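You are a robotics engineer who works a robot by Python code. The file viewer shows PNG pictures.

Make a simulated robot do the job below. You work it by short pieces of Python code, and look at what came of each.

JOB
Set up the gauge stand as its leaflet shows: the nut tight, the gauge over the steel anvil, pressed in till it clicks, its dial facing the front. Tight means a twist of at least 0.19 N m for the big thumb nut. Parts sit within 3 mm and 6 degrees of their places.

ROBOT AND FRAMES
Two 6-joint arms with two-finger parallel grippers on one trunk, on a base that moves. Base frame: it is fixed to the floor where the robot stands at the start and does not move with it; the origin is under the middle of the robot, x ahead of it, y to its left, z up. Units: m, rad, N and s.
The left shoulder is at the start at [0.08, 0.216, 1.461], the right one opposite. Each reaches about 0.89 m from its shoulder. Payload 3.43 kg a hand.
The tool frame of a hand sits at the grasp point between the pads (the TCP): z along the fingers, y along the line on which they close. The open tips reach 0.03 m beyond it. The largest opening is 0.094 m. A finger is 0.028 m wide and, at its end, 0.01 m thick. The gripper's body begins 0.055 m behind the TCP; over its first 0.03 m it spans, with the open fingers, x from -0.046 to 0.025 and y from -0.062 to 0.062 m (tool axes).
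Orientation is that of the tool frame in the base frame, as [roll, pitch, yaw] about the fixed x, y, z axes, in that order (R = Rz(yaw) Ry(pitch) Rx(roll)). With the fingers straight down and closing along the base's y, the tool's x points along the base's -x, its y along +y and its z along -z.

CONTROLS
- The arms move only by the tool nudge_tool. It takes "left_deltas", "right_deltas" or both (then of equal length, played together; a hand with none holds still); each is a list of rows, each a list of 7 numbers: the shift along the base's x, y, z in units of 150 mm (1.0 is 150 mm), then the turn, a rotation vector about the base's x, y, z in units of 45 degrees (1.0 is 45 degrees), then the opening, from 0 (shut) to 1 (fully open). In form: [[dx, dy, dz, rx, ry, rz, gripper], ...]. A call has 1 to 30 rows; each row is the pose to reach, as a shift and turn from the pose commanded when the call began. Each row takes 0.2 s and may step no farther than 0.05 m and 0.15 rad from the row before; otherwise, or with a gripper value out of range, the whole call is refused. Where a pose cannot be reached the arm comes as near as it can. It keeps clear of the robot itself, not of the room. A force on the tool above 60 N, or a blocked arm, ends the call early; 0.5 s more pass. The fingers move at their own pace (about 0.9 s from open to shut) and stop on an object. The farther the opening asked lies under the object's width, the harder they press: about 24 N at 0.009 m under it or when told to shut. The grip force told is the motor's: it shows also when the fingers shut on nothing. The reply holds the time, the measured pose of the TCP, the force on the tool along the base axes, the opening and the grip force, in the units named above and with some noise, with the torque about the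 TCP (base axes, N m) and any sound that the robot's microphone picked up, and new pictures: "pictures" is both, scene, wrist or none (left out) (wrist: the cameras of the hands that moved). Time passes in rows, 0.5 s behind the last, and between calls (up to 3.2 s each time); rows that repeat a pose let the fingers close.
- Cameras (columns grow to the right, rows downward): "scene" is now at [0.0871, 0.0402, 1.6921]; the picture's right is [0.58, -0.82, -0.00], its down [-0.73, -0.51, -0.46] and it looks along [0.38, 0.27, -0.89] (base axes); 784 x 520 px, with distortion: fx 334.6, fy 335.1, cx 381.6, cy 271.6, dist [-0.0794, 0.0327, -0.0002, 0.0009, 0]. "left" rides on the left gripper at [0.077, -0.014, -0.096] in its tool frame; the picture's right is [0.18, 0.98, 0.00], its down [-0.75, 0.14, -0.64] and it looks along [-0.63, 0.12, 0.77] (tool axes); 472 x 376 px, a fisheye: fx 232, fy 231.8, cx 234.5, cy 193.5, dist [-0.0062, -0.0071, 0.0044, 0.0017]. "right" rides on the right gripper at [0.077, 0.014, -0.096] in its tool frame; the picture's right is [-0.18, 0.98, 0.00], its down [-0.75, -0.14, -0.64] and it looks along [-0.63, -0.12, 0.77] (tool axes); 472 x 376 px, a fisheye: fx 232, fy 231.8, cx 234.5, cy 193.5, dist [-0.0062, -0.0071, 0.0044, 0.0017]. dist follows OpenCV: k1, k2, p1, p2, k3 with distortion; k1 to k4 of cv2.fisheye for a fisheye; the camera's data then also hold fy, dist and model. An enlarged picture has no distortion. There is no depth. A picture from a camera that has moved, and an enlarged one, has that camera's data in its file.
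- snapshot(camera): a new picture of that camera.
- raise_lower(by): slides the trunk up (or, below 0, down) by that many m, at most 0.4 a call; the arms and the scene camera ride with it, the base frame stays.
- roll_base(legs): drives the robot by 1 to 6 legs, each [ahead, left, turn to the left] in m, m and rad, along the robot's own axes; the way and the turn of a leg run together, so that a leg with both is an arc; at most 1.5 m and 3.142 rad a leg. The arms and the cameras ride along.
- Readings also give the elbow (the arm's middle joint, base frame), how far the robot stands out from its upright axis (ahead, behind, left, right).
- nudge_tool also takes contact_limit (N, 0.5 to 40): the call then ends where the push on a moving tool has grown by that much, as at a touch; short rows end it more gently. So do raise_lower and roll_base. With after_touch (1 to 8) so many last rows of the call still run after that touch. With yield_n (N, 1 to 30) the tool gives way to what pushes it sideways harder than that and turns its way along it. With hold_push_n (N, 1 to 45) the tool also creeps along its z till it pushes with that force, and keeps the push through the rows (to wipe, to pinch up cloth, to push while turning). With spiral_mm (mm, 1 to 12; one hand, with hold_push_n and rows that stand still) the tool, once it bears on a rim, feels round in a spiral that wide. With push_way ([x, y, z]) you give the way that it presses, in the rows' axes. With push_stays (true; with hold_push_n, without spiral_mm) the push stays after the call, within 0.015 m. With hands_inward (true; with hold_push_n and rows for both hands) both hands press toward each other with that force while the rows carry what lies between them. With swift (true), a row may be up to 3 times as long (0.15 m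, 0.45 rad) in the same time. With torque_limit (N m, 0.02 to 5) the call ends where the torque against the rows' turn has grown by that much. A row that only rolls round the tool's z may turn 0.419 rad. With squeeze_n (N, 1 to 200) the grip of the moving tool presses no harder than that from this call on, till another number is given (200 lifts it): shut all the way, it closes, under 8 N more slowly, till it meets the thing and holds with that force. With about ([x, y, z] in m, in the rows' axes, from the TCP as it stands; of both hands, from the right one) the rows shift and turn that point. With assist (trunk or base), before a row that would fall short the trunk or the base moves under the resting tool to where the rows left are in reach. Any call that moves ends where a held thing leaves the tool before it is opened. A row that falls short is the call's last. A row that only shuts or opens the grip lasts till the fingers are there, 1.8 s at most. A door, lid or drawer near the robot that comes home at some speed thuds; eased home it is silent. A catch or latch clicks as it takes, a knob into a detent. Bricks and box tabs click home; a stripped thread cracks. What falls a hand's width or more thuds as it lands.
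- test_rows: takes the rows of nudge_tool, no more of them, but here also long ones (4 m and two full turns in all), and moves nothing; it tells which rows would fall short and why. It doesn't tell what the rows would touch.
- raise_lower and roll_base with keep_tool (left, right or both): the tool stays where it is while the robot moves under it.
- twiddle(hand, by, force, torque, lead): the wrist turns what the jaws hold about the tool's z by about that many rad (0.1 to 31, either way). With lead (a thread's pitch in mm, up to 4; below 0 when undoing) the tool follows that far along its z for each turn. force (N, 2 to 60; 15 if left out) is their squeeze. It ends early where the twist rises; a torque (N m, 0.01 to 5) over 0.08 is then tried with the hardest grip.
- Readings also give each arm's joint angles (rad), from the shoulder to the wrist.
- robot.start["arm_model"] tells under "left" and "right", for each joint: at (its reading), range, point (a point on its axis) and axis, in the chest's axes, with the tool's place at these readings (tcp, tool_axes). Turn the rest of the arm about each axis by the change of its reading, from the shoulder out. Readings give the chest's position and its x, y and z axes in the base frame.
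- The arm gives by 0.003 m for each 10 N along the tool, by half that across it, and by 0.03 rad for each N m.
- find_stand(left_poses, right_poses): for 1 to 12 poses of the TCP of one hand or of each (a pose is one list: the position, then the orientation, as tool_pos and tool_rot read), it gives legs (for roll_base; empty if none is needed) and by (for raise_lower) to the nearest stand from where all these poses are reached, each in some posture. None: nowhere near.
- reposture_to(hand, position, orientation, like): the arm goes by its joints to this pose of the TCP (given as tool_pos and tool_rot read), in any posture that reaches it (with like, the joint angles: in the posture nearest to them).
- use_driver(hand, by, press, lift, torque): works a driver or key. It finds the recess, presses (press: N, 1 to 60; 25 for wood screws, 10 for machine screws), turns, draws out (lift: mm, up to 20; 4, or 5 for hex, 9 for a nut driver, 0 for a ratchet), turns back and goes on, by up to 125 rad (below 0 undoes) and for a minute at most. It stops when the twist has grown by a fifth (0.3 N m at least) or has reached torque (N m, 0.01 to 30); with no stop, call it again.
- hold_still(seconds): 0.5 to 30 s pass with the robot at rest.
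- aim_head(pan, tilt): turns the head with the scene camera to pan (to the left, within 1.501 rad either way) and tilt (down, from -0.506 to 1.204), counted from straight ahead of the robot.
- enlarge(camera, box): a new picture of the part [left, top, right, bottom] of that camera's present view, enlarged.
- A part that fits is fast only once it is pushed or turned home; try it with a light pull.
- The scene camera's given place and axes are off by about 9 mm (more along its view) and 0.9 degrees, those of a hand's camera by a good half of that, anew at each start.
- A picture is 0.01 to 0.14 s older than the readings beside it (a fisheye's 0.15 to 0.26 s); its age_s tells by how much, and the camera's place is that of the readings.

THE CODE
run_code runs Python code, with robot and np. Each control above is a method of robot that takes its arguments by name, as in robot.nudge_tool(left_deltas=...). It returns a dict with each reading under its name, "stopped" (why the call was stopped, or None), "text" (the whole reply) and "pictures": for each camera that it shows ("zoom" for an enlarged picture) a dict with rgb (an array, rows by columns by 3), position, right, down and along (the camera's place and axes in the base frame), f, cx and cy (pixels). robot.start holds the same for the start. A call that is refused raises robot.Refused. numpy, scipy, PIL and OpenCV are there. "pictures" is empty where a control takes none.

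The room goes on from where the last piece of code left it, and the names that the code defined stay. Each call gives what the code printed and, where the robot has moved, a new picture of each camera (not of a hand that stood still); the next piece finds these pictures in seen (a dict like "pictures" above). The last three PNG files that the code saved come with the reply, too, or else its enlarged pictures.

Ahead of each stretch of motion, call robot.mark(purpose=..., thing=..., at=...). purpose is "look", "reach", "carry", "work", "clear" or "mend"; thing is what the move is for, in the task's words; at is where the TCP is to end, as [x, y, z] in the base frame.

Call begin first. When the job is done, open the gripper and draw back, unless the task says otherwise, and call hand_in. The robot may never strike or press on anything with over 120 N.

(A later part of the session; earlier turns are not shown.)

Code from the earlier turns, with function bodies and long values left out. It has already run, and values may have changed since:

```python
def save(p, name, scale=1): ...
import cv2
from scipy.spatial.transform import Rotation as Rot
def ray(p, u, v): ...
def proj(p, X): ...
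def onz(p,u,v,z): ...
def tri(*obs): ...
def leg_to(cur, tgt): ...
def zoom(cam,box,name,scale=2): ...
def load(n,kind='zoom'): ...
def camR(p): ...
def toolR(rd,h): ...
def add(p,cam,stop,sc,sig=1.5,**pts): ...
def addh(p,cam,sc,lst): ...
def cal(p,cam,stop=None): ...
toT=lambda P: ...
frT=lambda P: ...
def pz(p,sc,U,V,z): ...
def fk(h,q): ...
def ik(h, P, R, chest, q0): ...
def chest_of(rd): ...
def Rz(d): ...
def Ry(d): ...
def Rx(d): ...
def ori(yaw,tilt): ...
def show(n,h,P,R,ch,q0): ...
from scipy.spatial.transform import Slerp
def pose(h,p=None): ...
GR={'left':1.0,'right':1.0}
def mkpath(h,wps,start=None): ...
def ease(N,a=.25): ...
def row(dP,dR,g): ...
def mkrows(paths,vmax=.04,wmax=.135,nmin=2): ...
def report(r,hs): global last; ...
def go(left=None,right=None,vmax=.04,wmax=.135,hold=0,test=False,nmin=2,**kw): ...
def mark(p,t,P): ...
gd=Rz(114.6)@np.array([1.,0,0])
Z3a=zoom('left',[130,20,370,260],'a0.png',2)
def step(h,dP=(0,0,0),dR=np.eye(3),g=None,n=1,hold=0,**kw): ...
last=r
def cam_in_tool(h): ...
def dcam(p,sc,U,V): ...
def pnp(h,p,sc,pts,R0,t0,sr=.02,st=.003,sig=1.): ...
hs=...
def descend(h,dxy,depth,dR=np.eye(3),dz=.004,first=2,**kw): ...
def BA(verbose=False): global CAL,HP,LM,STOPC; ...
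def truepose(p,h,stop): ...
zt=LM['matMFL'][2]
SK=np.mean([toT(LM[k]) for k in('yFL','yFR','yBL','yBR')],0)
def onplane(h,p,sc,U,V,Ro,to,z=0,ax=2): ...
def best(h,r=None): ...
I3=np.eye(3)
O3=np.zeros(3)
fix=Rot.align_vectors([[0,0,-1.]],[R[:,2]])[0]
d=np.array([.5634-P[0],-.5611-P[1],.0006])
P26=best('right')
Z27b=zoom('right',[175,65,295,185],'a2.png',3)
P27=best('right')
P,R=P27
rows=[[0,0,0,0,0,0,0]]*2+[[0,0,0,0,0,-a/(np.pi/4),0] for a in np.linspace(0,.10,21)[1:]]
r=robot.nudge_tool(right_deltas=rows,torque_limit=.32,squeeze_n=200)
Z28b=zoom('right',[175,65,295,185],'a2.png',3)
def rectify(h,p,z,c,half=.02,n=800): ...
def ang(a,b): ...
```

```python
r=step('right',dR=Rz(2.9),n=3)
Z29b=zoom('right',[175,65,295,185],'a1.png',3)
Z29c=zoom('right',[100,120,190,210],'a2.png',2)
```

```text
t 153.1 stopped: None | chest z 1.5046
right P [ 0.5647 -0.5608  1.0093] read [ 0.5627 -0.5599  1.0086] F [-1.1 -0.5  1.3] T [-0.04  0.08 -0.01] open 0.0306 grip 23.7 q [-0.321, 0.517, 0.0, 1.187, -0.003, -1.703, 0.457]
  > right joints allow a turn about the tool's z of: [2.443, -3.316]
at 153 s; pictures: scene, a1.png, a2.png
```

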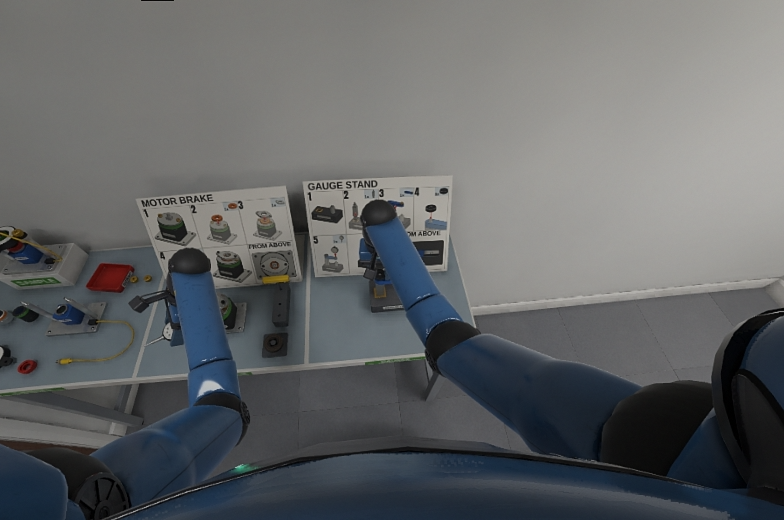

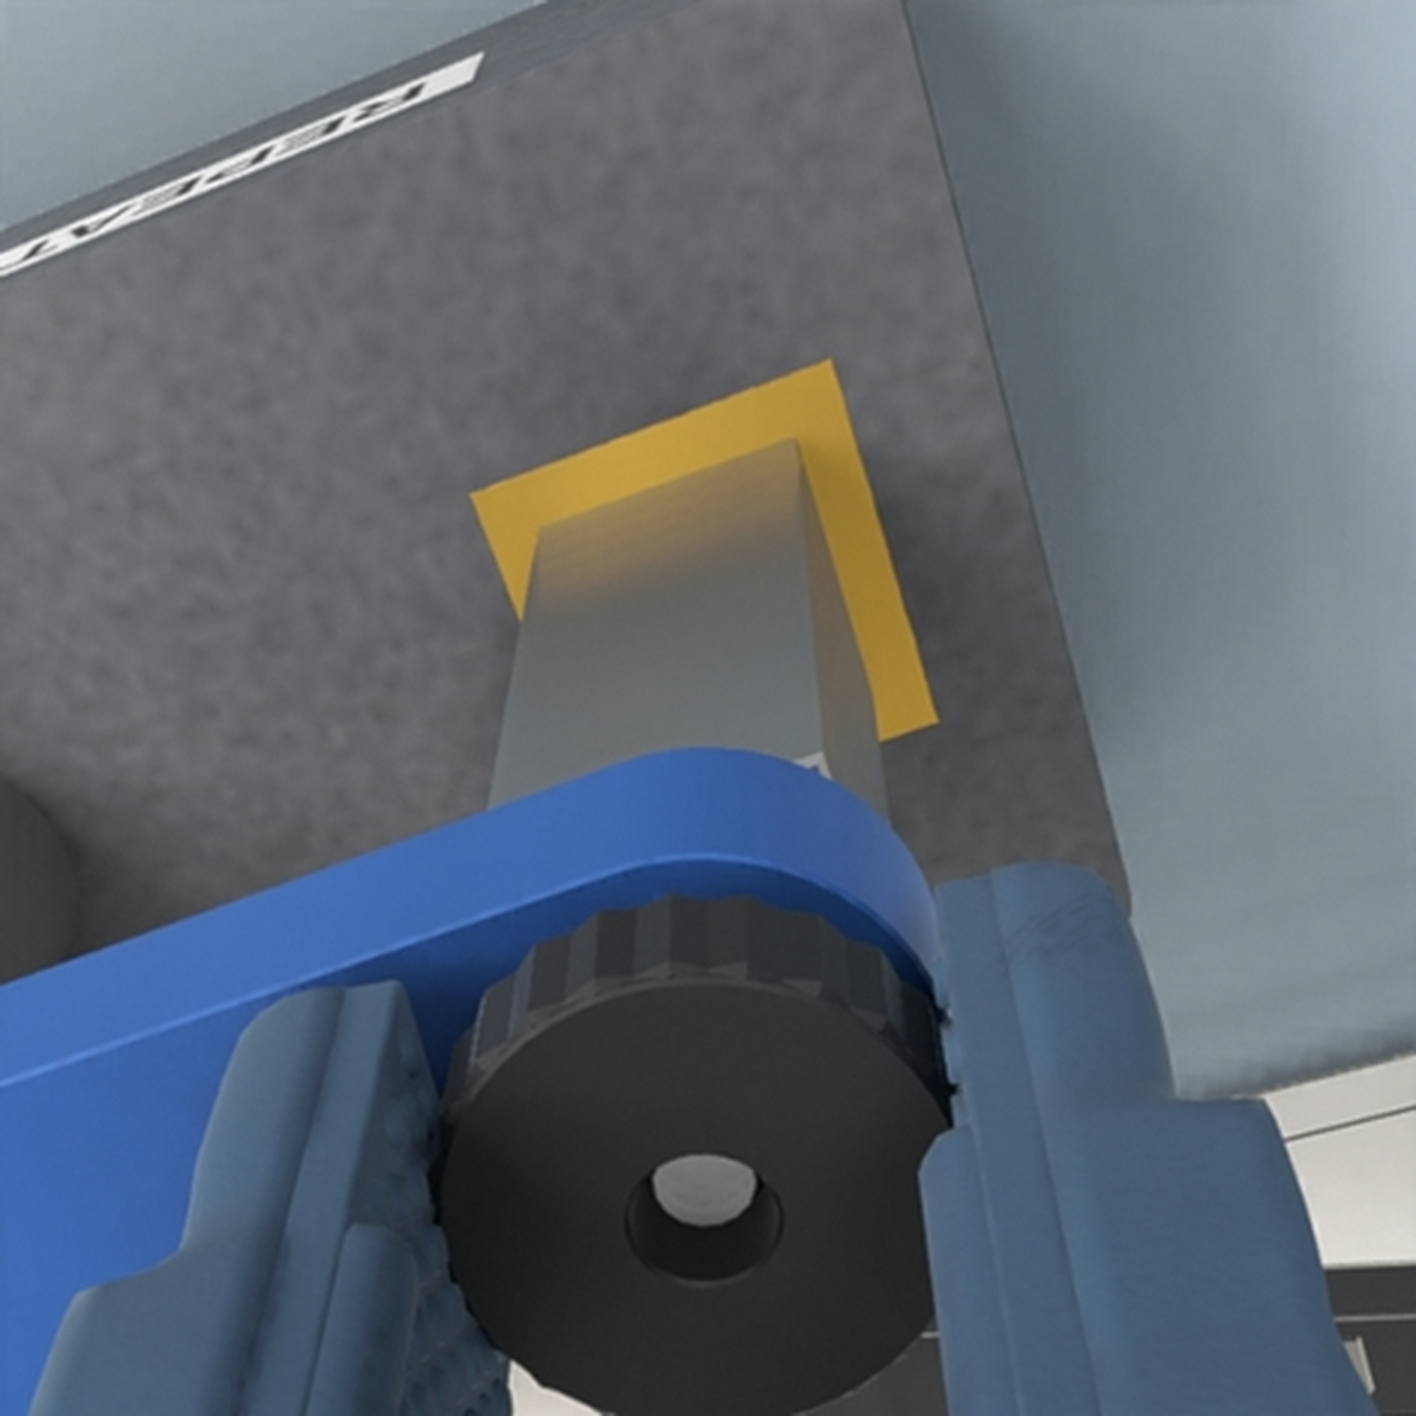

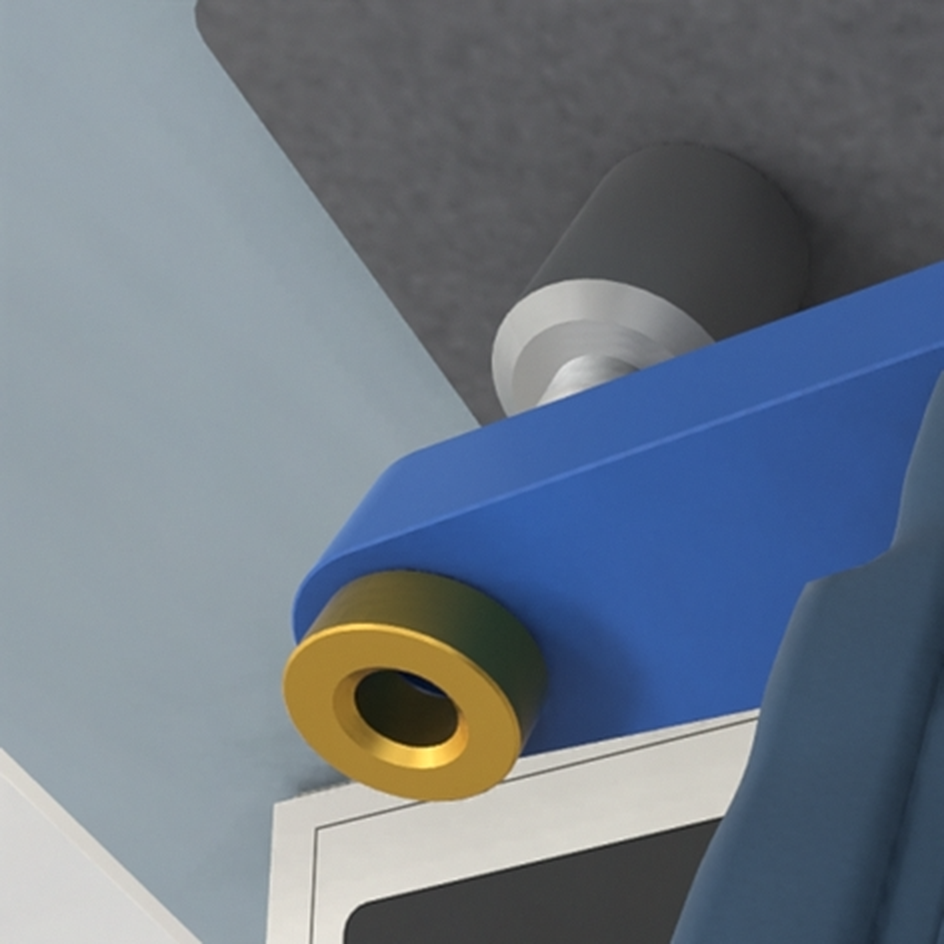

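```python
P,R=best('right')
pts=[((-hs,-hs,0),(469,494)),((-hs,hs,0),(831,358)),((hs,hs,0),(940,722))]
Rs,ts=pnp('right',Z29b,3,pts,R.T,R.T@(SK-P),sr=.003,st=.001,sig=1.)
print('socket',P+R@ts,Rot.from_matrix(R@Rs).as_rotvec(degrees=True))
a,b=[onplane('right',Z29b,3,*k,Rs,ts,.0004) for k in [(539,529),(797,438)]]; print(a,b,'col yaw',ang(a,b)-90)
print('nut',onplane('right',Z29b,3,704,1217,Rs,ts,.1016),'coltop',onplane('right',Z29b,3,822,751,Rs,ts,.0696))
print('bush',onplane('right',Z29c,2,401,714,Rs,ts,.0937))
print('leaf corner',onplane('right',Z29c,2,274,804,Rs,ts,LM['lGBR'][2]-SK[2]),toT(LM['lGBR'])-SK)
```

```text
pnp dt mm [1.04 0.66 0.38] drot deg [ 0.07  0.03 -0.52] res 1.81
socket [ 0.5619 -0.5599  0.8885] [-0.0637  0.0443  0.5183]
[-0.012  -0.012   0.0004] [-0.0118  0.012   0.0004] col yaw -0.5170963371721342
nut [-0.0004  0.      0.1016] coltop [-0.0119  0.0119  0.0696]
bush [-0.0025 -0.0792  0.0937]
leaf corner [ 0.0784 -0.2215 -0.0348] [ 0.078  -0.2226 -0.0348]
at 153 s; pictures: none, as the robot has not moved
```

```python
for n in LM:
    if n[0]=='g': print(n,toT(LM[n]))
gcen=np.mean([toT(LM[k]) for k in('gm0','gm50','gm30','gm80','gm20','gm70')],0); print(gcen,zt)
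# gauge frame: origin on the stem axis at the dial's centre, z up (to the cap), x from the dial to the back
RG=np.stack([[0,0,-1.],np.cross(gd,[0,0,1.]),-gd],1); OG=np.array([gcen[0],gcen[1],LM['gtip'][2]])
GP={k:RG.T@(toT(LM[k])-OG) for k in LM if k[0]=='g'}; print(GP)
Pt,Rt=truepose(Z3a,'left',3); RG0=Rt.T@RG; tG0=Rt.T@(OG-Pt); print(tG0)
Z29l=zoom('left',[165,55,305,240],'a0.png',3)
```

```text
gcap [0.4745 0.1967 0.86  ]
gc [0.4596 0.2295 0.8717]
gtip [0.4261 0.303  0.8601]
gm0 [0.4698 0.2079 0.8715]
gm50 [0.4497 0.2512 0.8722]
gm30 [0.436  0.2267 0.8718]
gm80 [0.4838 0.2325 0.8712]
gm20 [0.4421 0.2133 0.8717]
gm70 [0.4775 0.2459 0.8717]
[0.4598 0.2296 0.8717] 0.8489392322246075
{'gcap': array([ 0.0001, -0.0004,  0.036 ]), 'gc': array([-0.0116, -0.0003,  0.    ]), 'gtip': array([ 0.    , -0.0001, -0.0808]), 'gm0': array([-0.0114,  0.    ,  0.0239]), 'gm50': array([-0.0121, -0.0002, -0.0238]), 'gm30': array([-0.0117, -0.0229, -0.0073]), 'gm80': array([-0.0111,  0.023 ,  0.0073]), 'gm20': array([-0.0116, -0.0228,  0.0074]), 'gm70': array([-0.0115,  0.0229, -0.0075])}
[-0.0056 -0.0002  0.0258]
at 153 s; pictures: a0.png
```

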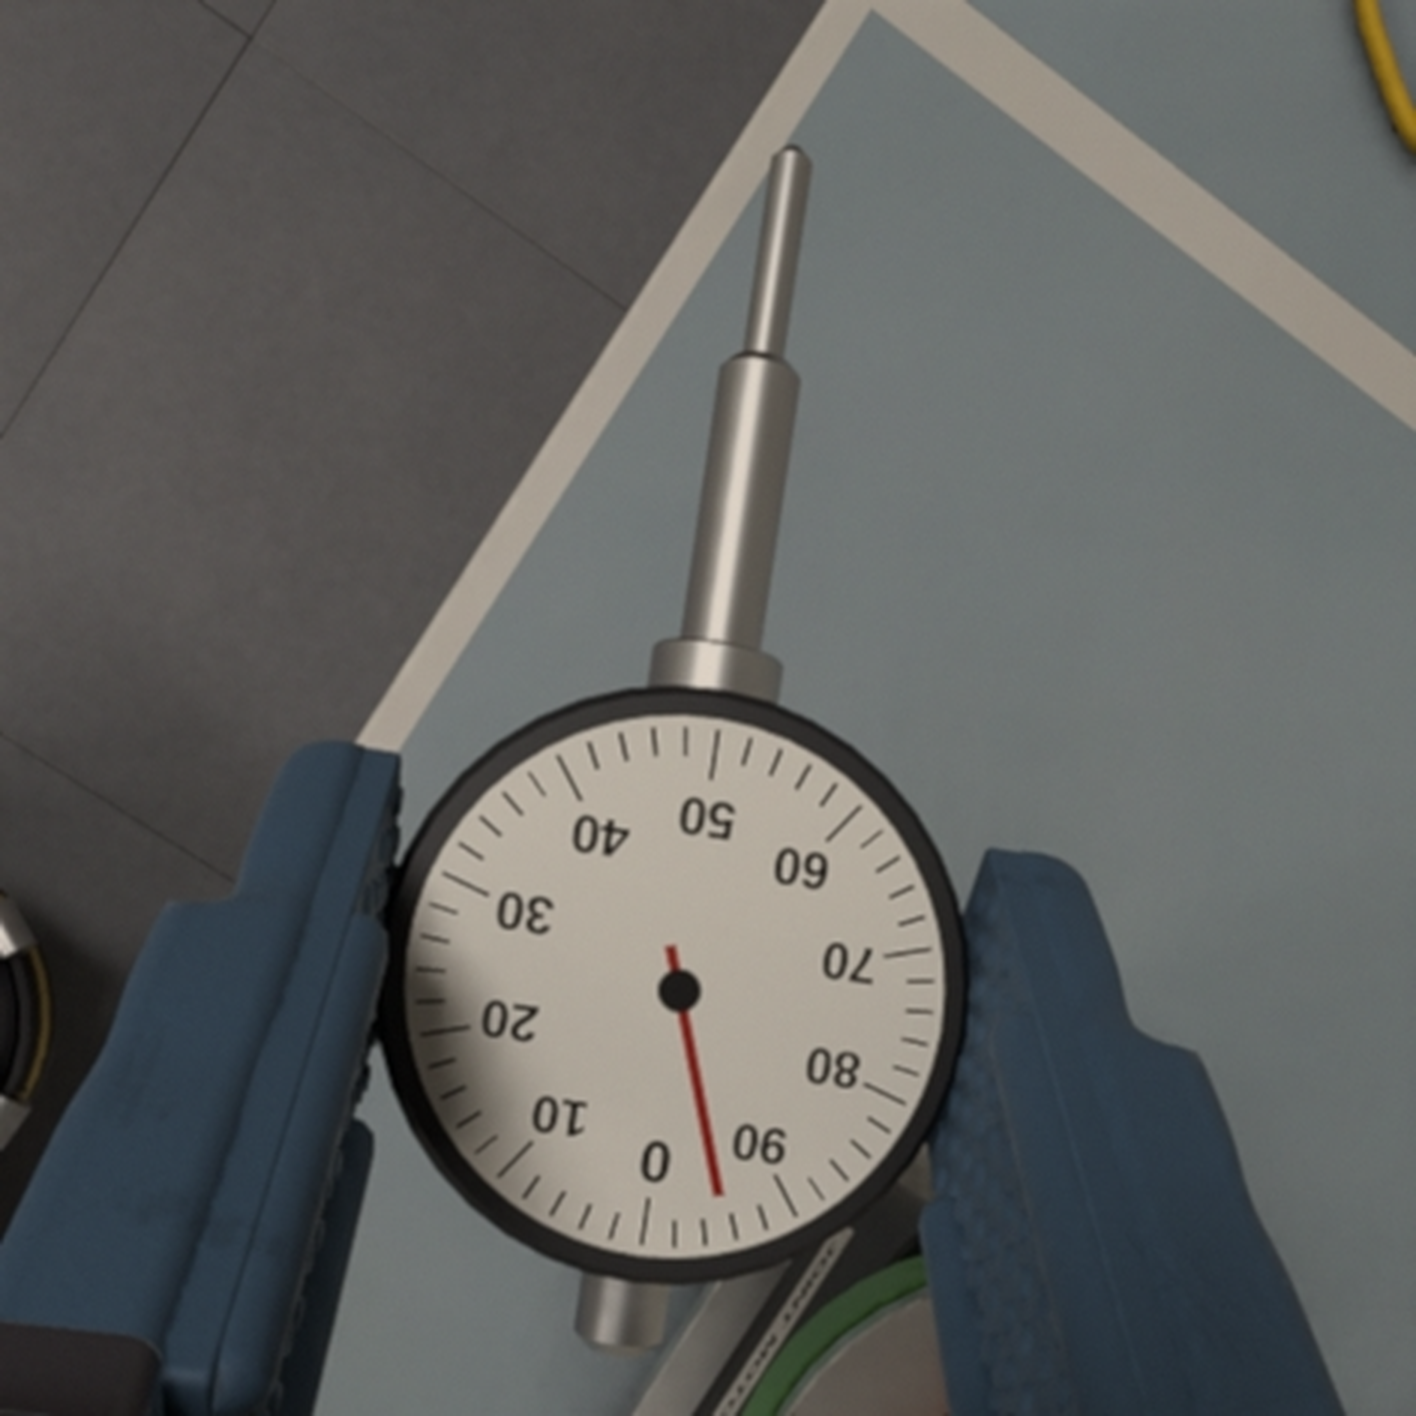

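```python
def gm(k): a=np.radians(k*3.6); return np.array([-.0115,-.024*np.sin(a),.024*np.cos(a)])
def gpts(m0,m20,m30,m50,m70,m80,tip,cap): return [(gm(0),m0),(gm(20),m20),(gm(30),m30),(gm(50),m50),(gm(70),m70),(gm(80),m80),((0,0,-.0812),tip),((0,0,.036),cap)]
_=pnp('left',Z3a,2,gpts((367,782),(276,696),(285,631),(396,573),(484,661),(475,724),(428,334),(357,826))[:7],RG0,tG0,sr=.005)
RGt,tGt=pnp('left',Z29l,3,gpts((642,1246),(420,1034),(443,873),(717,731),(932,950),(907,1104),(793,147),(620,1348))[:7],RG0,tG0,sr=.005,sig=1.5)
print(tGt,'collar',onplane('left',Z29l,3,718,640,RGt,tGt,-.005,0),'stem end',onplane('left',Z29l,3,762,354,RGt,tGt,-.002,0))
BU=np.array([.5625,-.6405,SK[2]+.0937])
RgI=RGt.T; PgI=BU+[0,0,.034]-RgI@tGt; print(PgI,Rot.from_matrix(RgI@ori(0,55).T).as_rotvec(degrees=True))
P,R=pose('left'); sl=Slerp([0,1],Rot.from_matrix([R,RgI]))
WL=[(np.array([.455,-.17,1.095]),sl(.3).as_matrix(),0),(np.array([.505,-.48,1.12]),sl(.85).as_matrix(),0),(PgI+[-.004,.01,.082],RgI,0),(PgI+[0,0,.047+.012],RgI,0)]
Pr,Rr=pose('right')
WR=[(Pr+[0,-.003,.045],Rr,.6),(np.array([.563,-.70,1.065]),ori(30,12),.9),(np.array([.57,-.83,1.05]),ori(85,35),1.)]
ch=chest_of(last); ql=np.array(last['left_joint angles']); qr=np.array(last['right_joint angles'])
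fl=mkpath('left',WL)[0]; fr=mkpath('right',WR)[0]
for s in np.linspace(0,1,9):
    p_,r_,_=fl(s); ql,e_,pl=ik('left',p_,r_,ch,ql); p2,r2,_=fr(min(1,s*1.4)); qr,e2,pr=ik('right',p2,r2,ch,qr)
    print(p_.round(3),'tip',(p_+r_@(tGt+RGt@[0,0,-.081])).round(3),ql.round(2),round(e_,3),'el',pl[3].round(2),'wr',pl[5].round(2),'| R',p2.round(2),pr[3].round(2),pr[5].round(2),qr.round(1),round(e2,3))
go(left=WL+[(PgI,RgI,0)],right=WR,test=True,vmax=.045,wmax=.145);
```

```text
pnp dt mm [ 0.08 -0.02 -0.09] drot deg [ 0.02 -0.1  -0.14] res 1.15
pnp dt mm [ 1.29  0.16 -0.94] drot deg [-0.05 -0.28 -0.04] res 0.89
[-0.0043 -0.0001  0.0249] collar [-0.005  -0.0007 -0.0333] stem end [-0.002  -0.0003 -0.061 ]
[ 0.5397 -0.6404  1.0274] [-0.206  -0.0052 -0.0808]
[ 0.439 -0.057  1.029] tip [0.401 0.026 1.006] [ 0.3   0.27  0.    1.51 -0.63 -1.82 -1.59] 0.0 el [ 0.18 -0.26  1.17] wr [ 0.49 -0.16  1.2 ] | R [ 0.56 -0.56  1.01] [ 0.26 -0.66  1.21] [ 0.56 -0.56  1.21] [-0.3  0.5  0.   1.2 -0.  -1.7  0.5] 0.0
[ 0.446 -0.106  1.068] tip [ 0.404 -0.031  1.027] [ 0.26  0.24  0.    1.74 -0.46 -1.96 -1.42] 0.0 el [ 0.18 -0.26  1.16] wr [ 0.47 -0.18  1.25] | R [ 0.56 -0.59  1.06] [ 0.25 -0.67  1.2 ] [ 0.55 -0.59  1.26] [-0.3  0.5  0.   1.4 -0.  -1.8  0.2] 0.0
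[ 0.454 -0.163  1.094] tip [ 0.413 -0.1    1.036] [ 0.2   0.2   0.    1.92 -0.28 -2.01 -1.16] 0.004 el [ 0.16 -0.28  1.16] wr [ 0.45 -0.22  1.29] | R [ 0.56 -0.66  1.06] [ 0.23 -0.71  1.18] [ 0.53 -0.68  1.27] [-0.1  0.4  0.   1.6  0.1 -1.8 -0.2] 0.0
[ 0.464 -0.232  1.104] tip [ 0.429 -0.182  1.032] [ 0.09  0.15  0.    2.04 -0.14 -1.98 -0.83] 0.0 el [ 0.15 -0.29  1.15] wr [ 0.43 -0.26  1.3 ] | R [ 0.56 -0.72  1.06] [ 0.22 -0.74  1.18] [ 0.52 -0.76  1.26] [ 0.1  0.3  0.   1.6  0.2 -1.8 -0.7] 0.0
[ 0.477 -0.312  1.113] tip [ 0.451 -0.276  1.029] [-0.08  0.09  0.    2.11 -0.09 -1.84 -0.48] 0.0 el [ 0.13 -0.3   1.15] wr [ 0.4  -0.32  1.3 ] | R [ 0.56 -0.77  1.06] [ 0.22 -0.77  1.18] [ 0.53 -0.84  1.25] [ 0.2  0.4  0.   1.5  0.4 -1.8 -1.1] 0.0
[ 0.49  -0.397  1.118] tip [ 0.479 -0.374  1.027] [-0.3   0.05  0.    2.11 -0.16 -1.63 -0.11] 0.0 el [ 0.11 -0.31  1.14] wr [ 0.38 -0.4   1.29] | R [ 0.57 -0.81  1.06] [ 0.24 -0.8   1.2 ] [ 0.54 -0.91  1.23] [ 0.4  0.5  0.   1.3  0.5 -1.8 -1.5] 0.0
[ 0.505 -0.482  1.12 ] tip [ 0.51  -0.472  1.026] [-0.54  0.07  0.    2.01 -0.34 -1.41  0.28] 0.0 el [ 0.11 -0.33  1.15] wr [ 0.37 -0.48  1.27] | R [ 0.57 -0.83  1.05] [ 0.27 -0.82  1.22] [ 0.56 -0.95  1.22] [ 0.4  0.6  0.   1.1  0.6 -1.8 -1.8] 0.0
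[ 0.523 -0.578  1.117] tip [ 0.538 -0.575  1.024] [-0.74  0.2   0.    1.77 -0.55 -1.29  0.62] 0.0 el [ 0.14 -0.37  1.16] wr [ 0.37 -0.58  1.25] | R [ 0.57 -0.83  1.05] [ 0.27 -0.82  1.22] [ 0.56 -0.95  1.22] [ 0.4  0.6  0.   1.1  0.6 -1.8 -1.8] 0.0
[ 0.54  -0.64   1.086] tip [ 0.562 -0.64   0.995] [-0.83  0.31  0.    1.48 -0.72 -1.14  0.91] 0.0 el [ 0.16 -0.41  1.17] wr [ 0.37 -0.64  1.2 ] | R [ 0.57 -0.83  1.05] [ 0.27 -0.82  1.22] [ 0.56 -0.95  1.22] [ 0.4  0.6  0.   1.1  0.6 -1.8 -1.8] 0.0
rows 26
every row is in reach
at 153 s; pictures: scene
```

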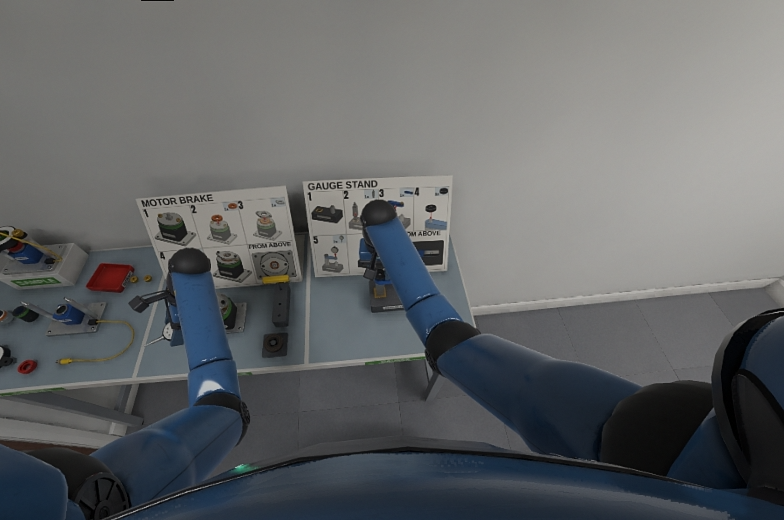

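```python
rows=[row((0,0,0),Rz(a),0) for a in (.7,1.4,1.4)]+[row((0,0,0),Rz(1.4),.55)]*2
r=robot.nudge_tool(right_deltas=rows); GR['right']=.55; report(r,['right'])
mark('clear','thumb nut',WR[-1][0])
r=go(right=WR,vmax=.035)
Z30r=zoom('right',[175,60,295,180],'a0.png',3)
Z30s=zoom('scene',[355,245,445,315],'a2.png',2)
```

```text
t 154.6 stopped: None | chest z 1.5045
right P [ 0.5628 -0.5607  1.011 ] read [ 0.5622 -0.5603  1.0096] F [ 0.5  0.3 -0.1] T [ 0.01 -0.    0.02] open 0.0515 grip 0.0 q [-0.321, 0.513, 0.0, 1.196, 0.0, -1.703, 0.428]
  > left_mean force: [0.07, 0.0, -1.7]
  > right_mean force: [0.11, -0.08, -0.2]
  > right joints allow a turn about the tool's z of: [2.443, -3.316]
rows 19
t 158.8 stopped: None | chest z 1.5045
right P [ 0.5703 -0.8311  1.0499] read [ 0.5703 -0.8289  1.0477] F [-0.1  0.2 -0.5] T [-0.03 -0.01 -0.03] open 0.0931 grip 0.1 q [0.414, 0.567, 0.0, 1.11, 0.597, -1.843, -1.78]
  > right joints allow a turn about the tool's z of: [4.712, -1.222]
  miss mm [ 0.3 -1.1 -0.1] deg [-0.04  0.01  0.1 ]
at 159 s; pictures: scene, right, a0.png, a2.png
```

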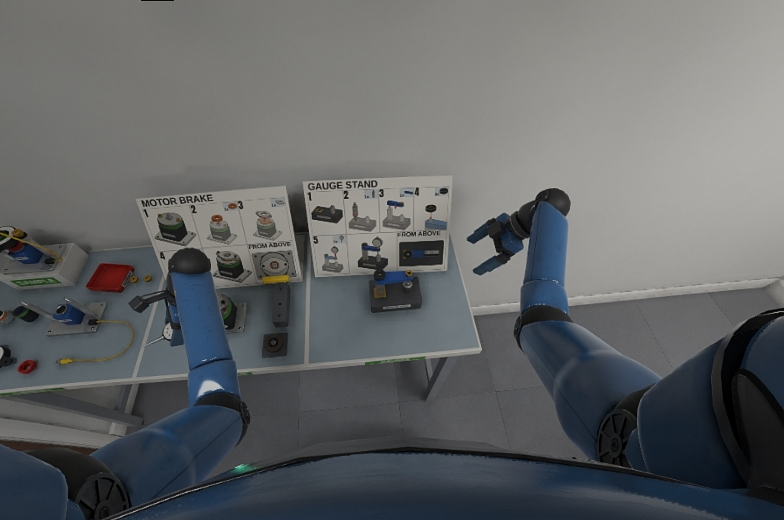

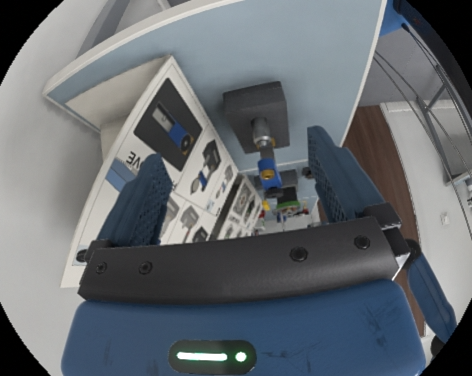

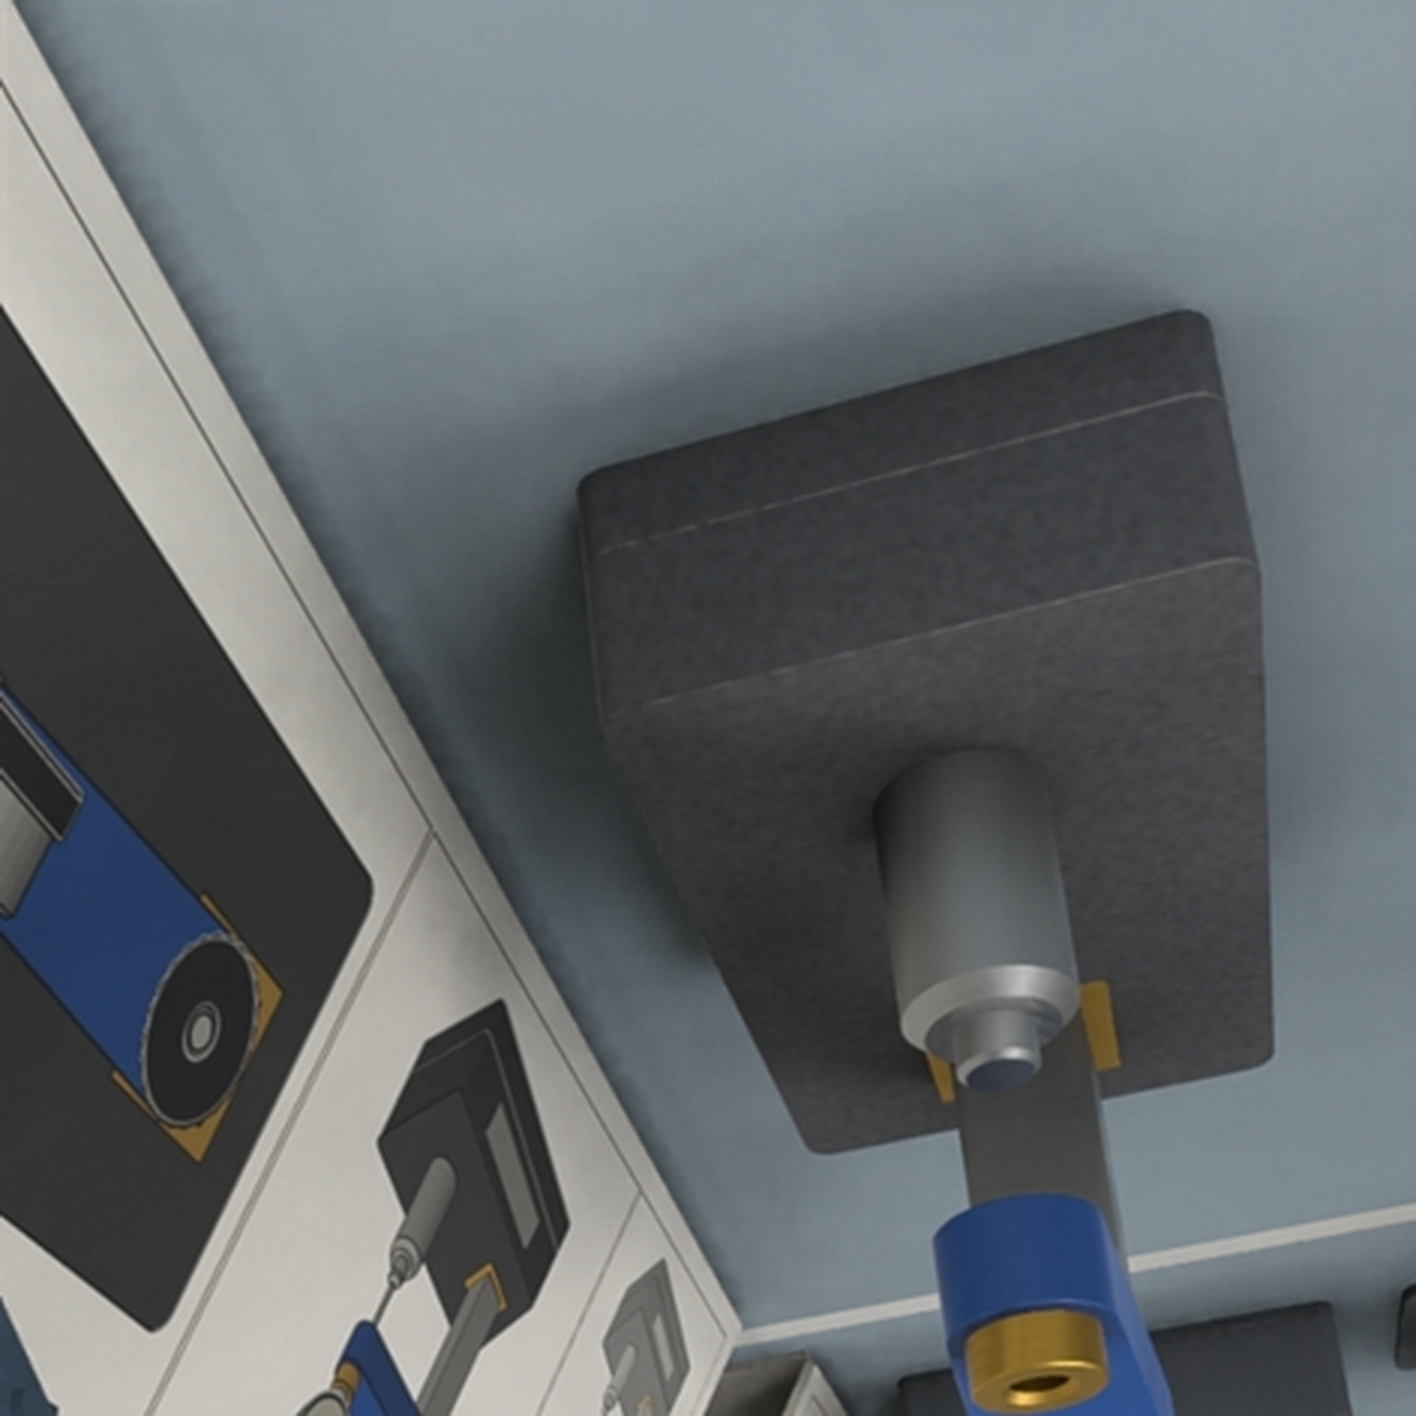

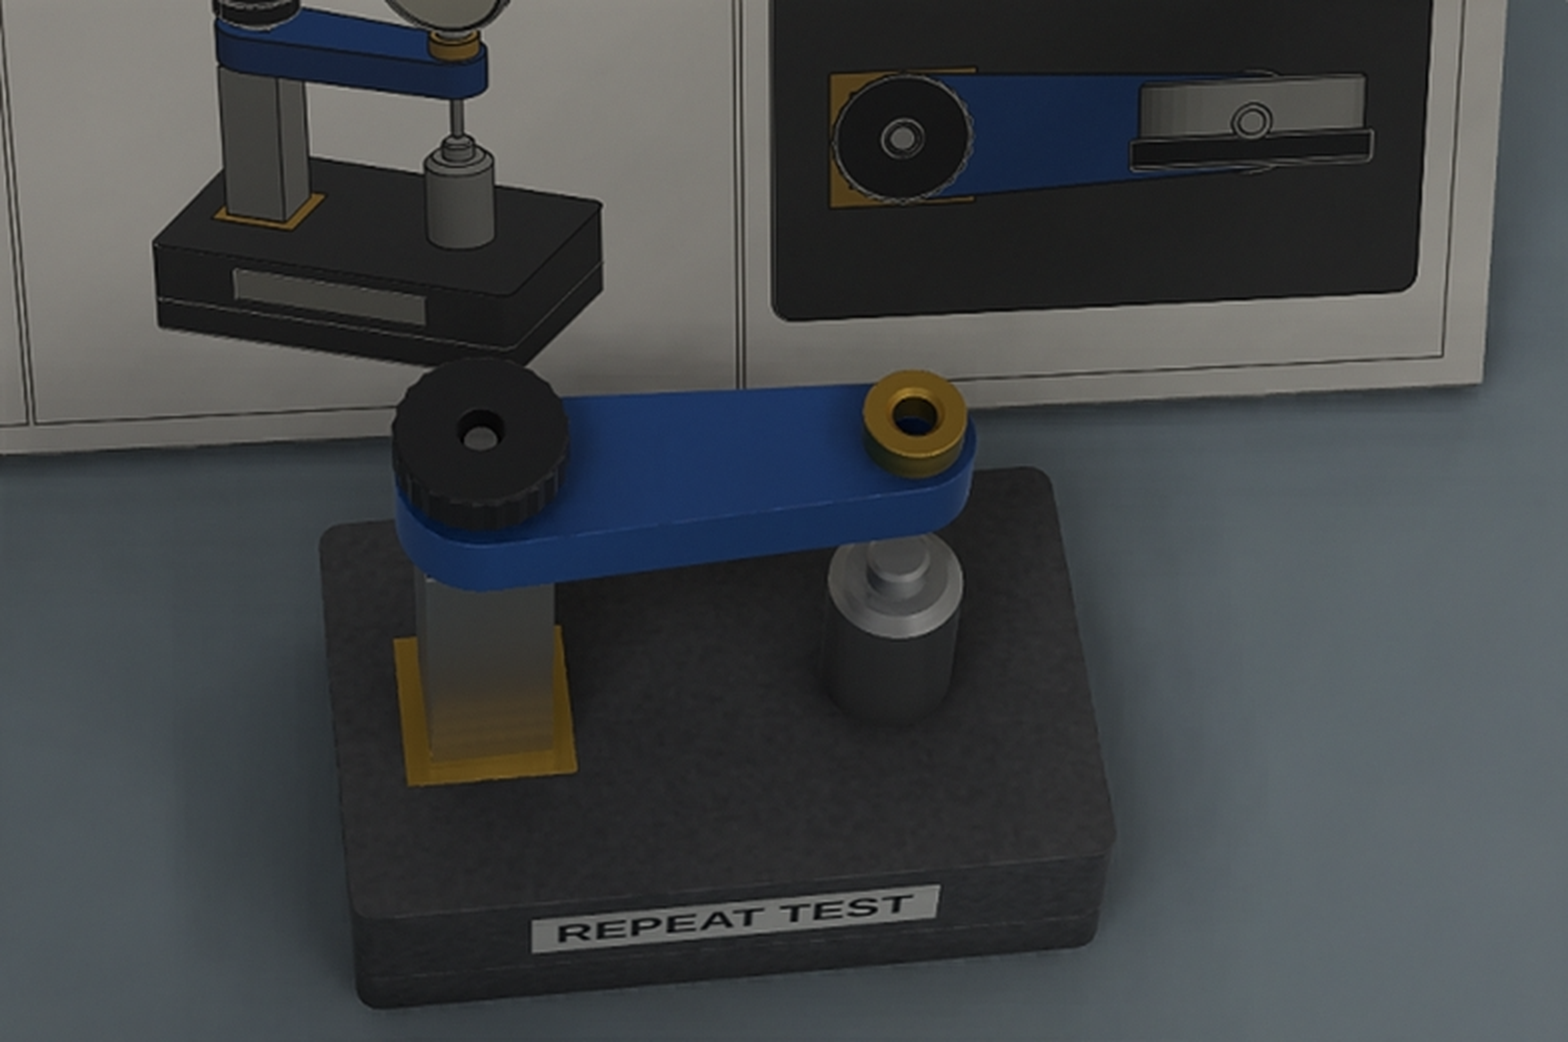

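```python
def t2(*obs): X,e=tri(*[(p,(U+.5)/sc-.5,(V+.5)/sc-.5) for p,sc,U,V in obs]); return toT(X),e
pr_,ps_=cal(Z30r,'right'),cal(Z30s,'scene')
an=t2((pr_,3,1000,1073),(ps_,2,898,555)); bu=t2((pr_,3,1039,1385),(ps_,2,915,413)); print(an,bu,bu[0]-an[0])
WL[0]=(np.array([.455,-.17,1.072]),sl(.3).as_matrix(),0)
mark('carry','gauge',PgI)
r=go(left=WL,vmax=.04,wmax=.13)
Z31l=zoom('left',[165,55,305,240],'a0.png',2); P31=best('left'); print(P31[0])
Z31m=zoom('left',[130,0,300,110],'a1.png',3)
Z31r=zoom('right',[215,130,325,240],'a2.png',3)
```

```text
(array([ 0.5612, -0.64  ,  0.935 ]), [0.0001, 0.0001]) (array([ 0.5626, -0.6404,  0.9827]), [0.0002, 0.0002]) [ 0.0014 -0.0004  0.0477]
rows 27
t 164.5 stopped: None | chest z 1.5045
left P [ 0.5398 -0.6411  1.0857] read [ 0.5395 -0.6414  1.0845] F [-0.1  0.2 -0.6] T [-0.03  0.    0.04] open 0.055 grip 23.9 q [-0.833, 0.314, 0.0, 1.47, -0.724, -1.138, 0.92]
  > left joints allow a turn about the tool's z of: [3.84, -2.094]
  miss mm [ 0.1 -0.7 -0.7] deg [-0.03  0.3   0.09]
[ 0.5394 -0.6413  1.0848]
at 164 s; pictures: scene, left, a0.png, a1.png, a2.png
```

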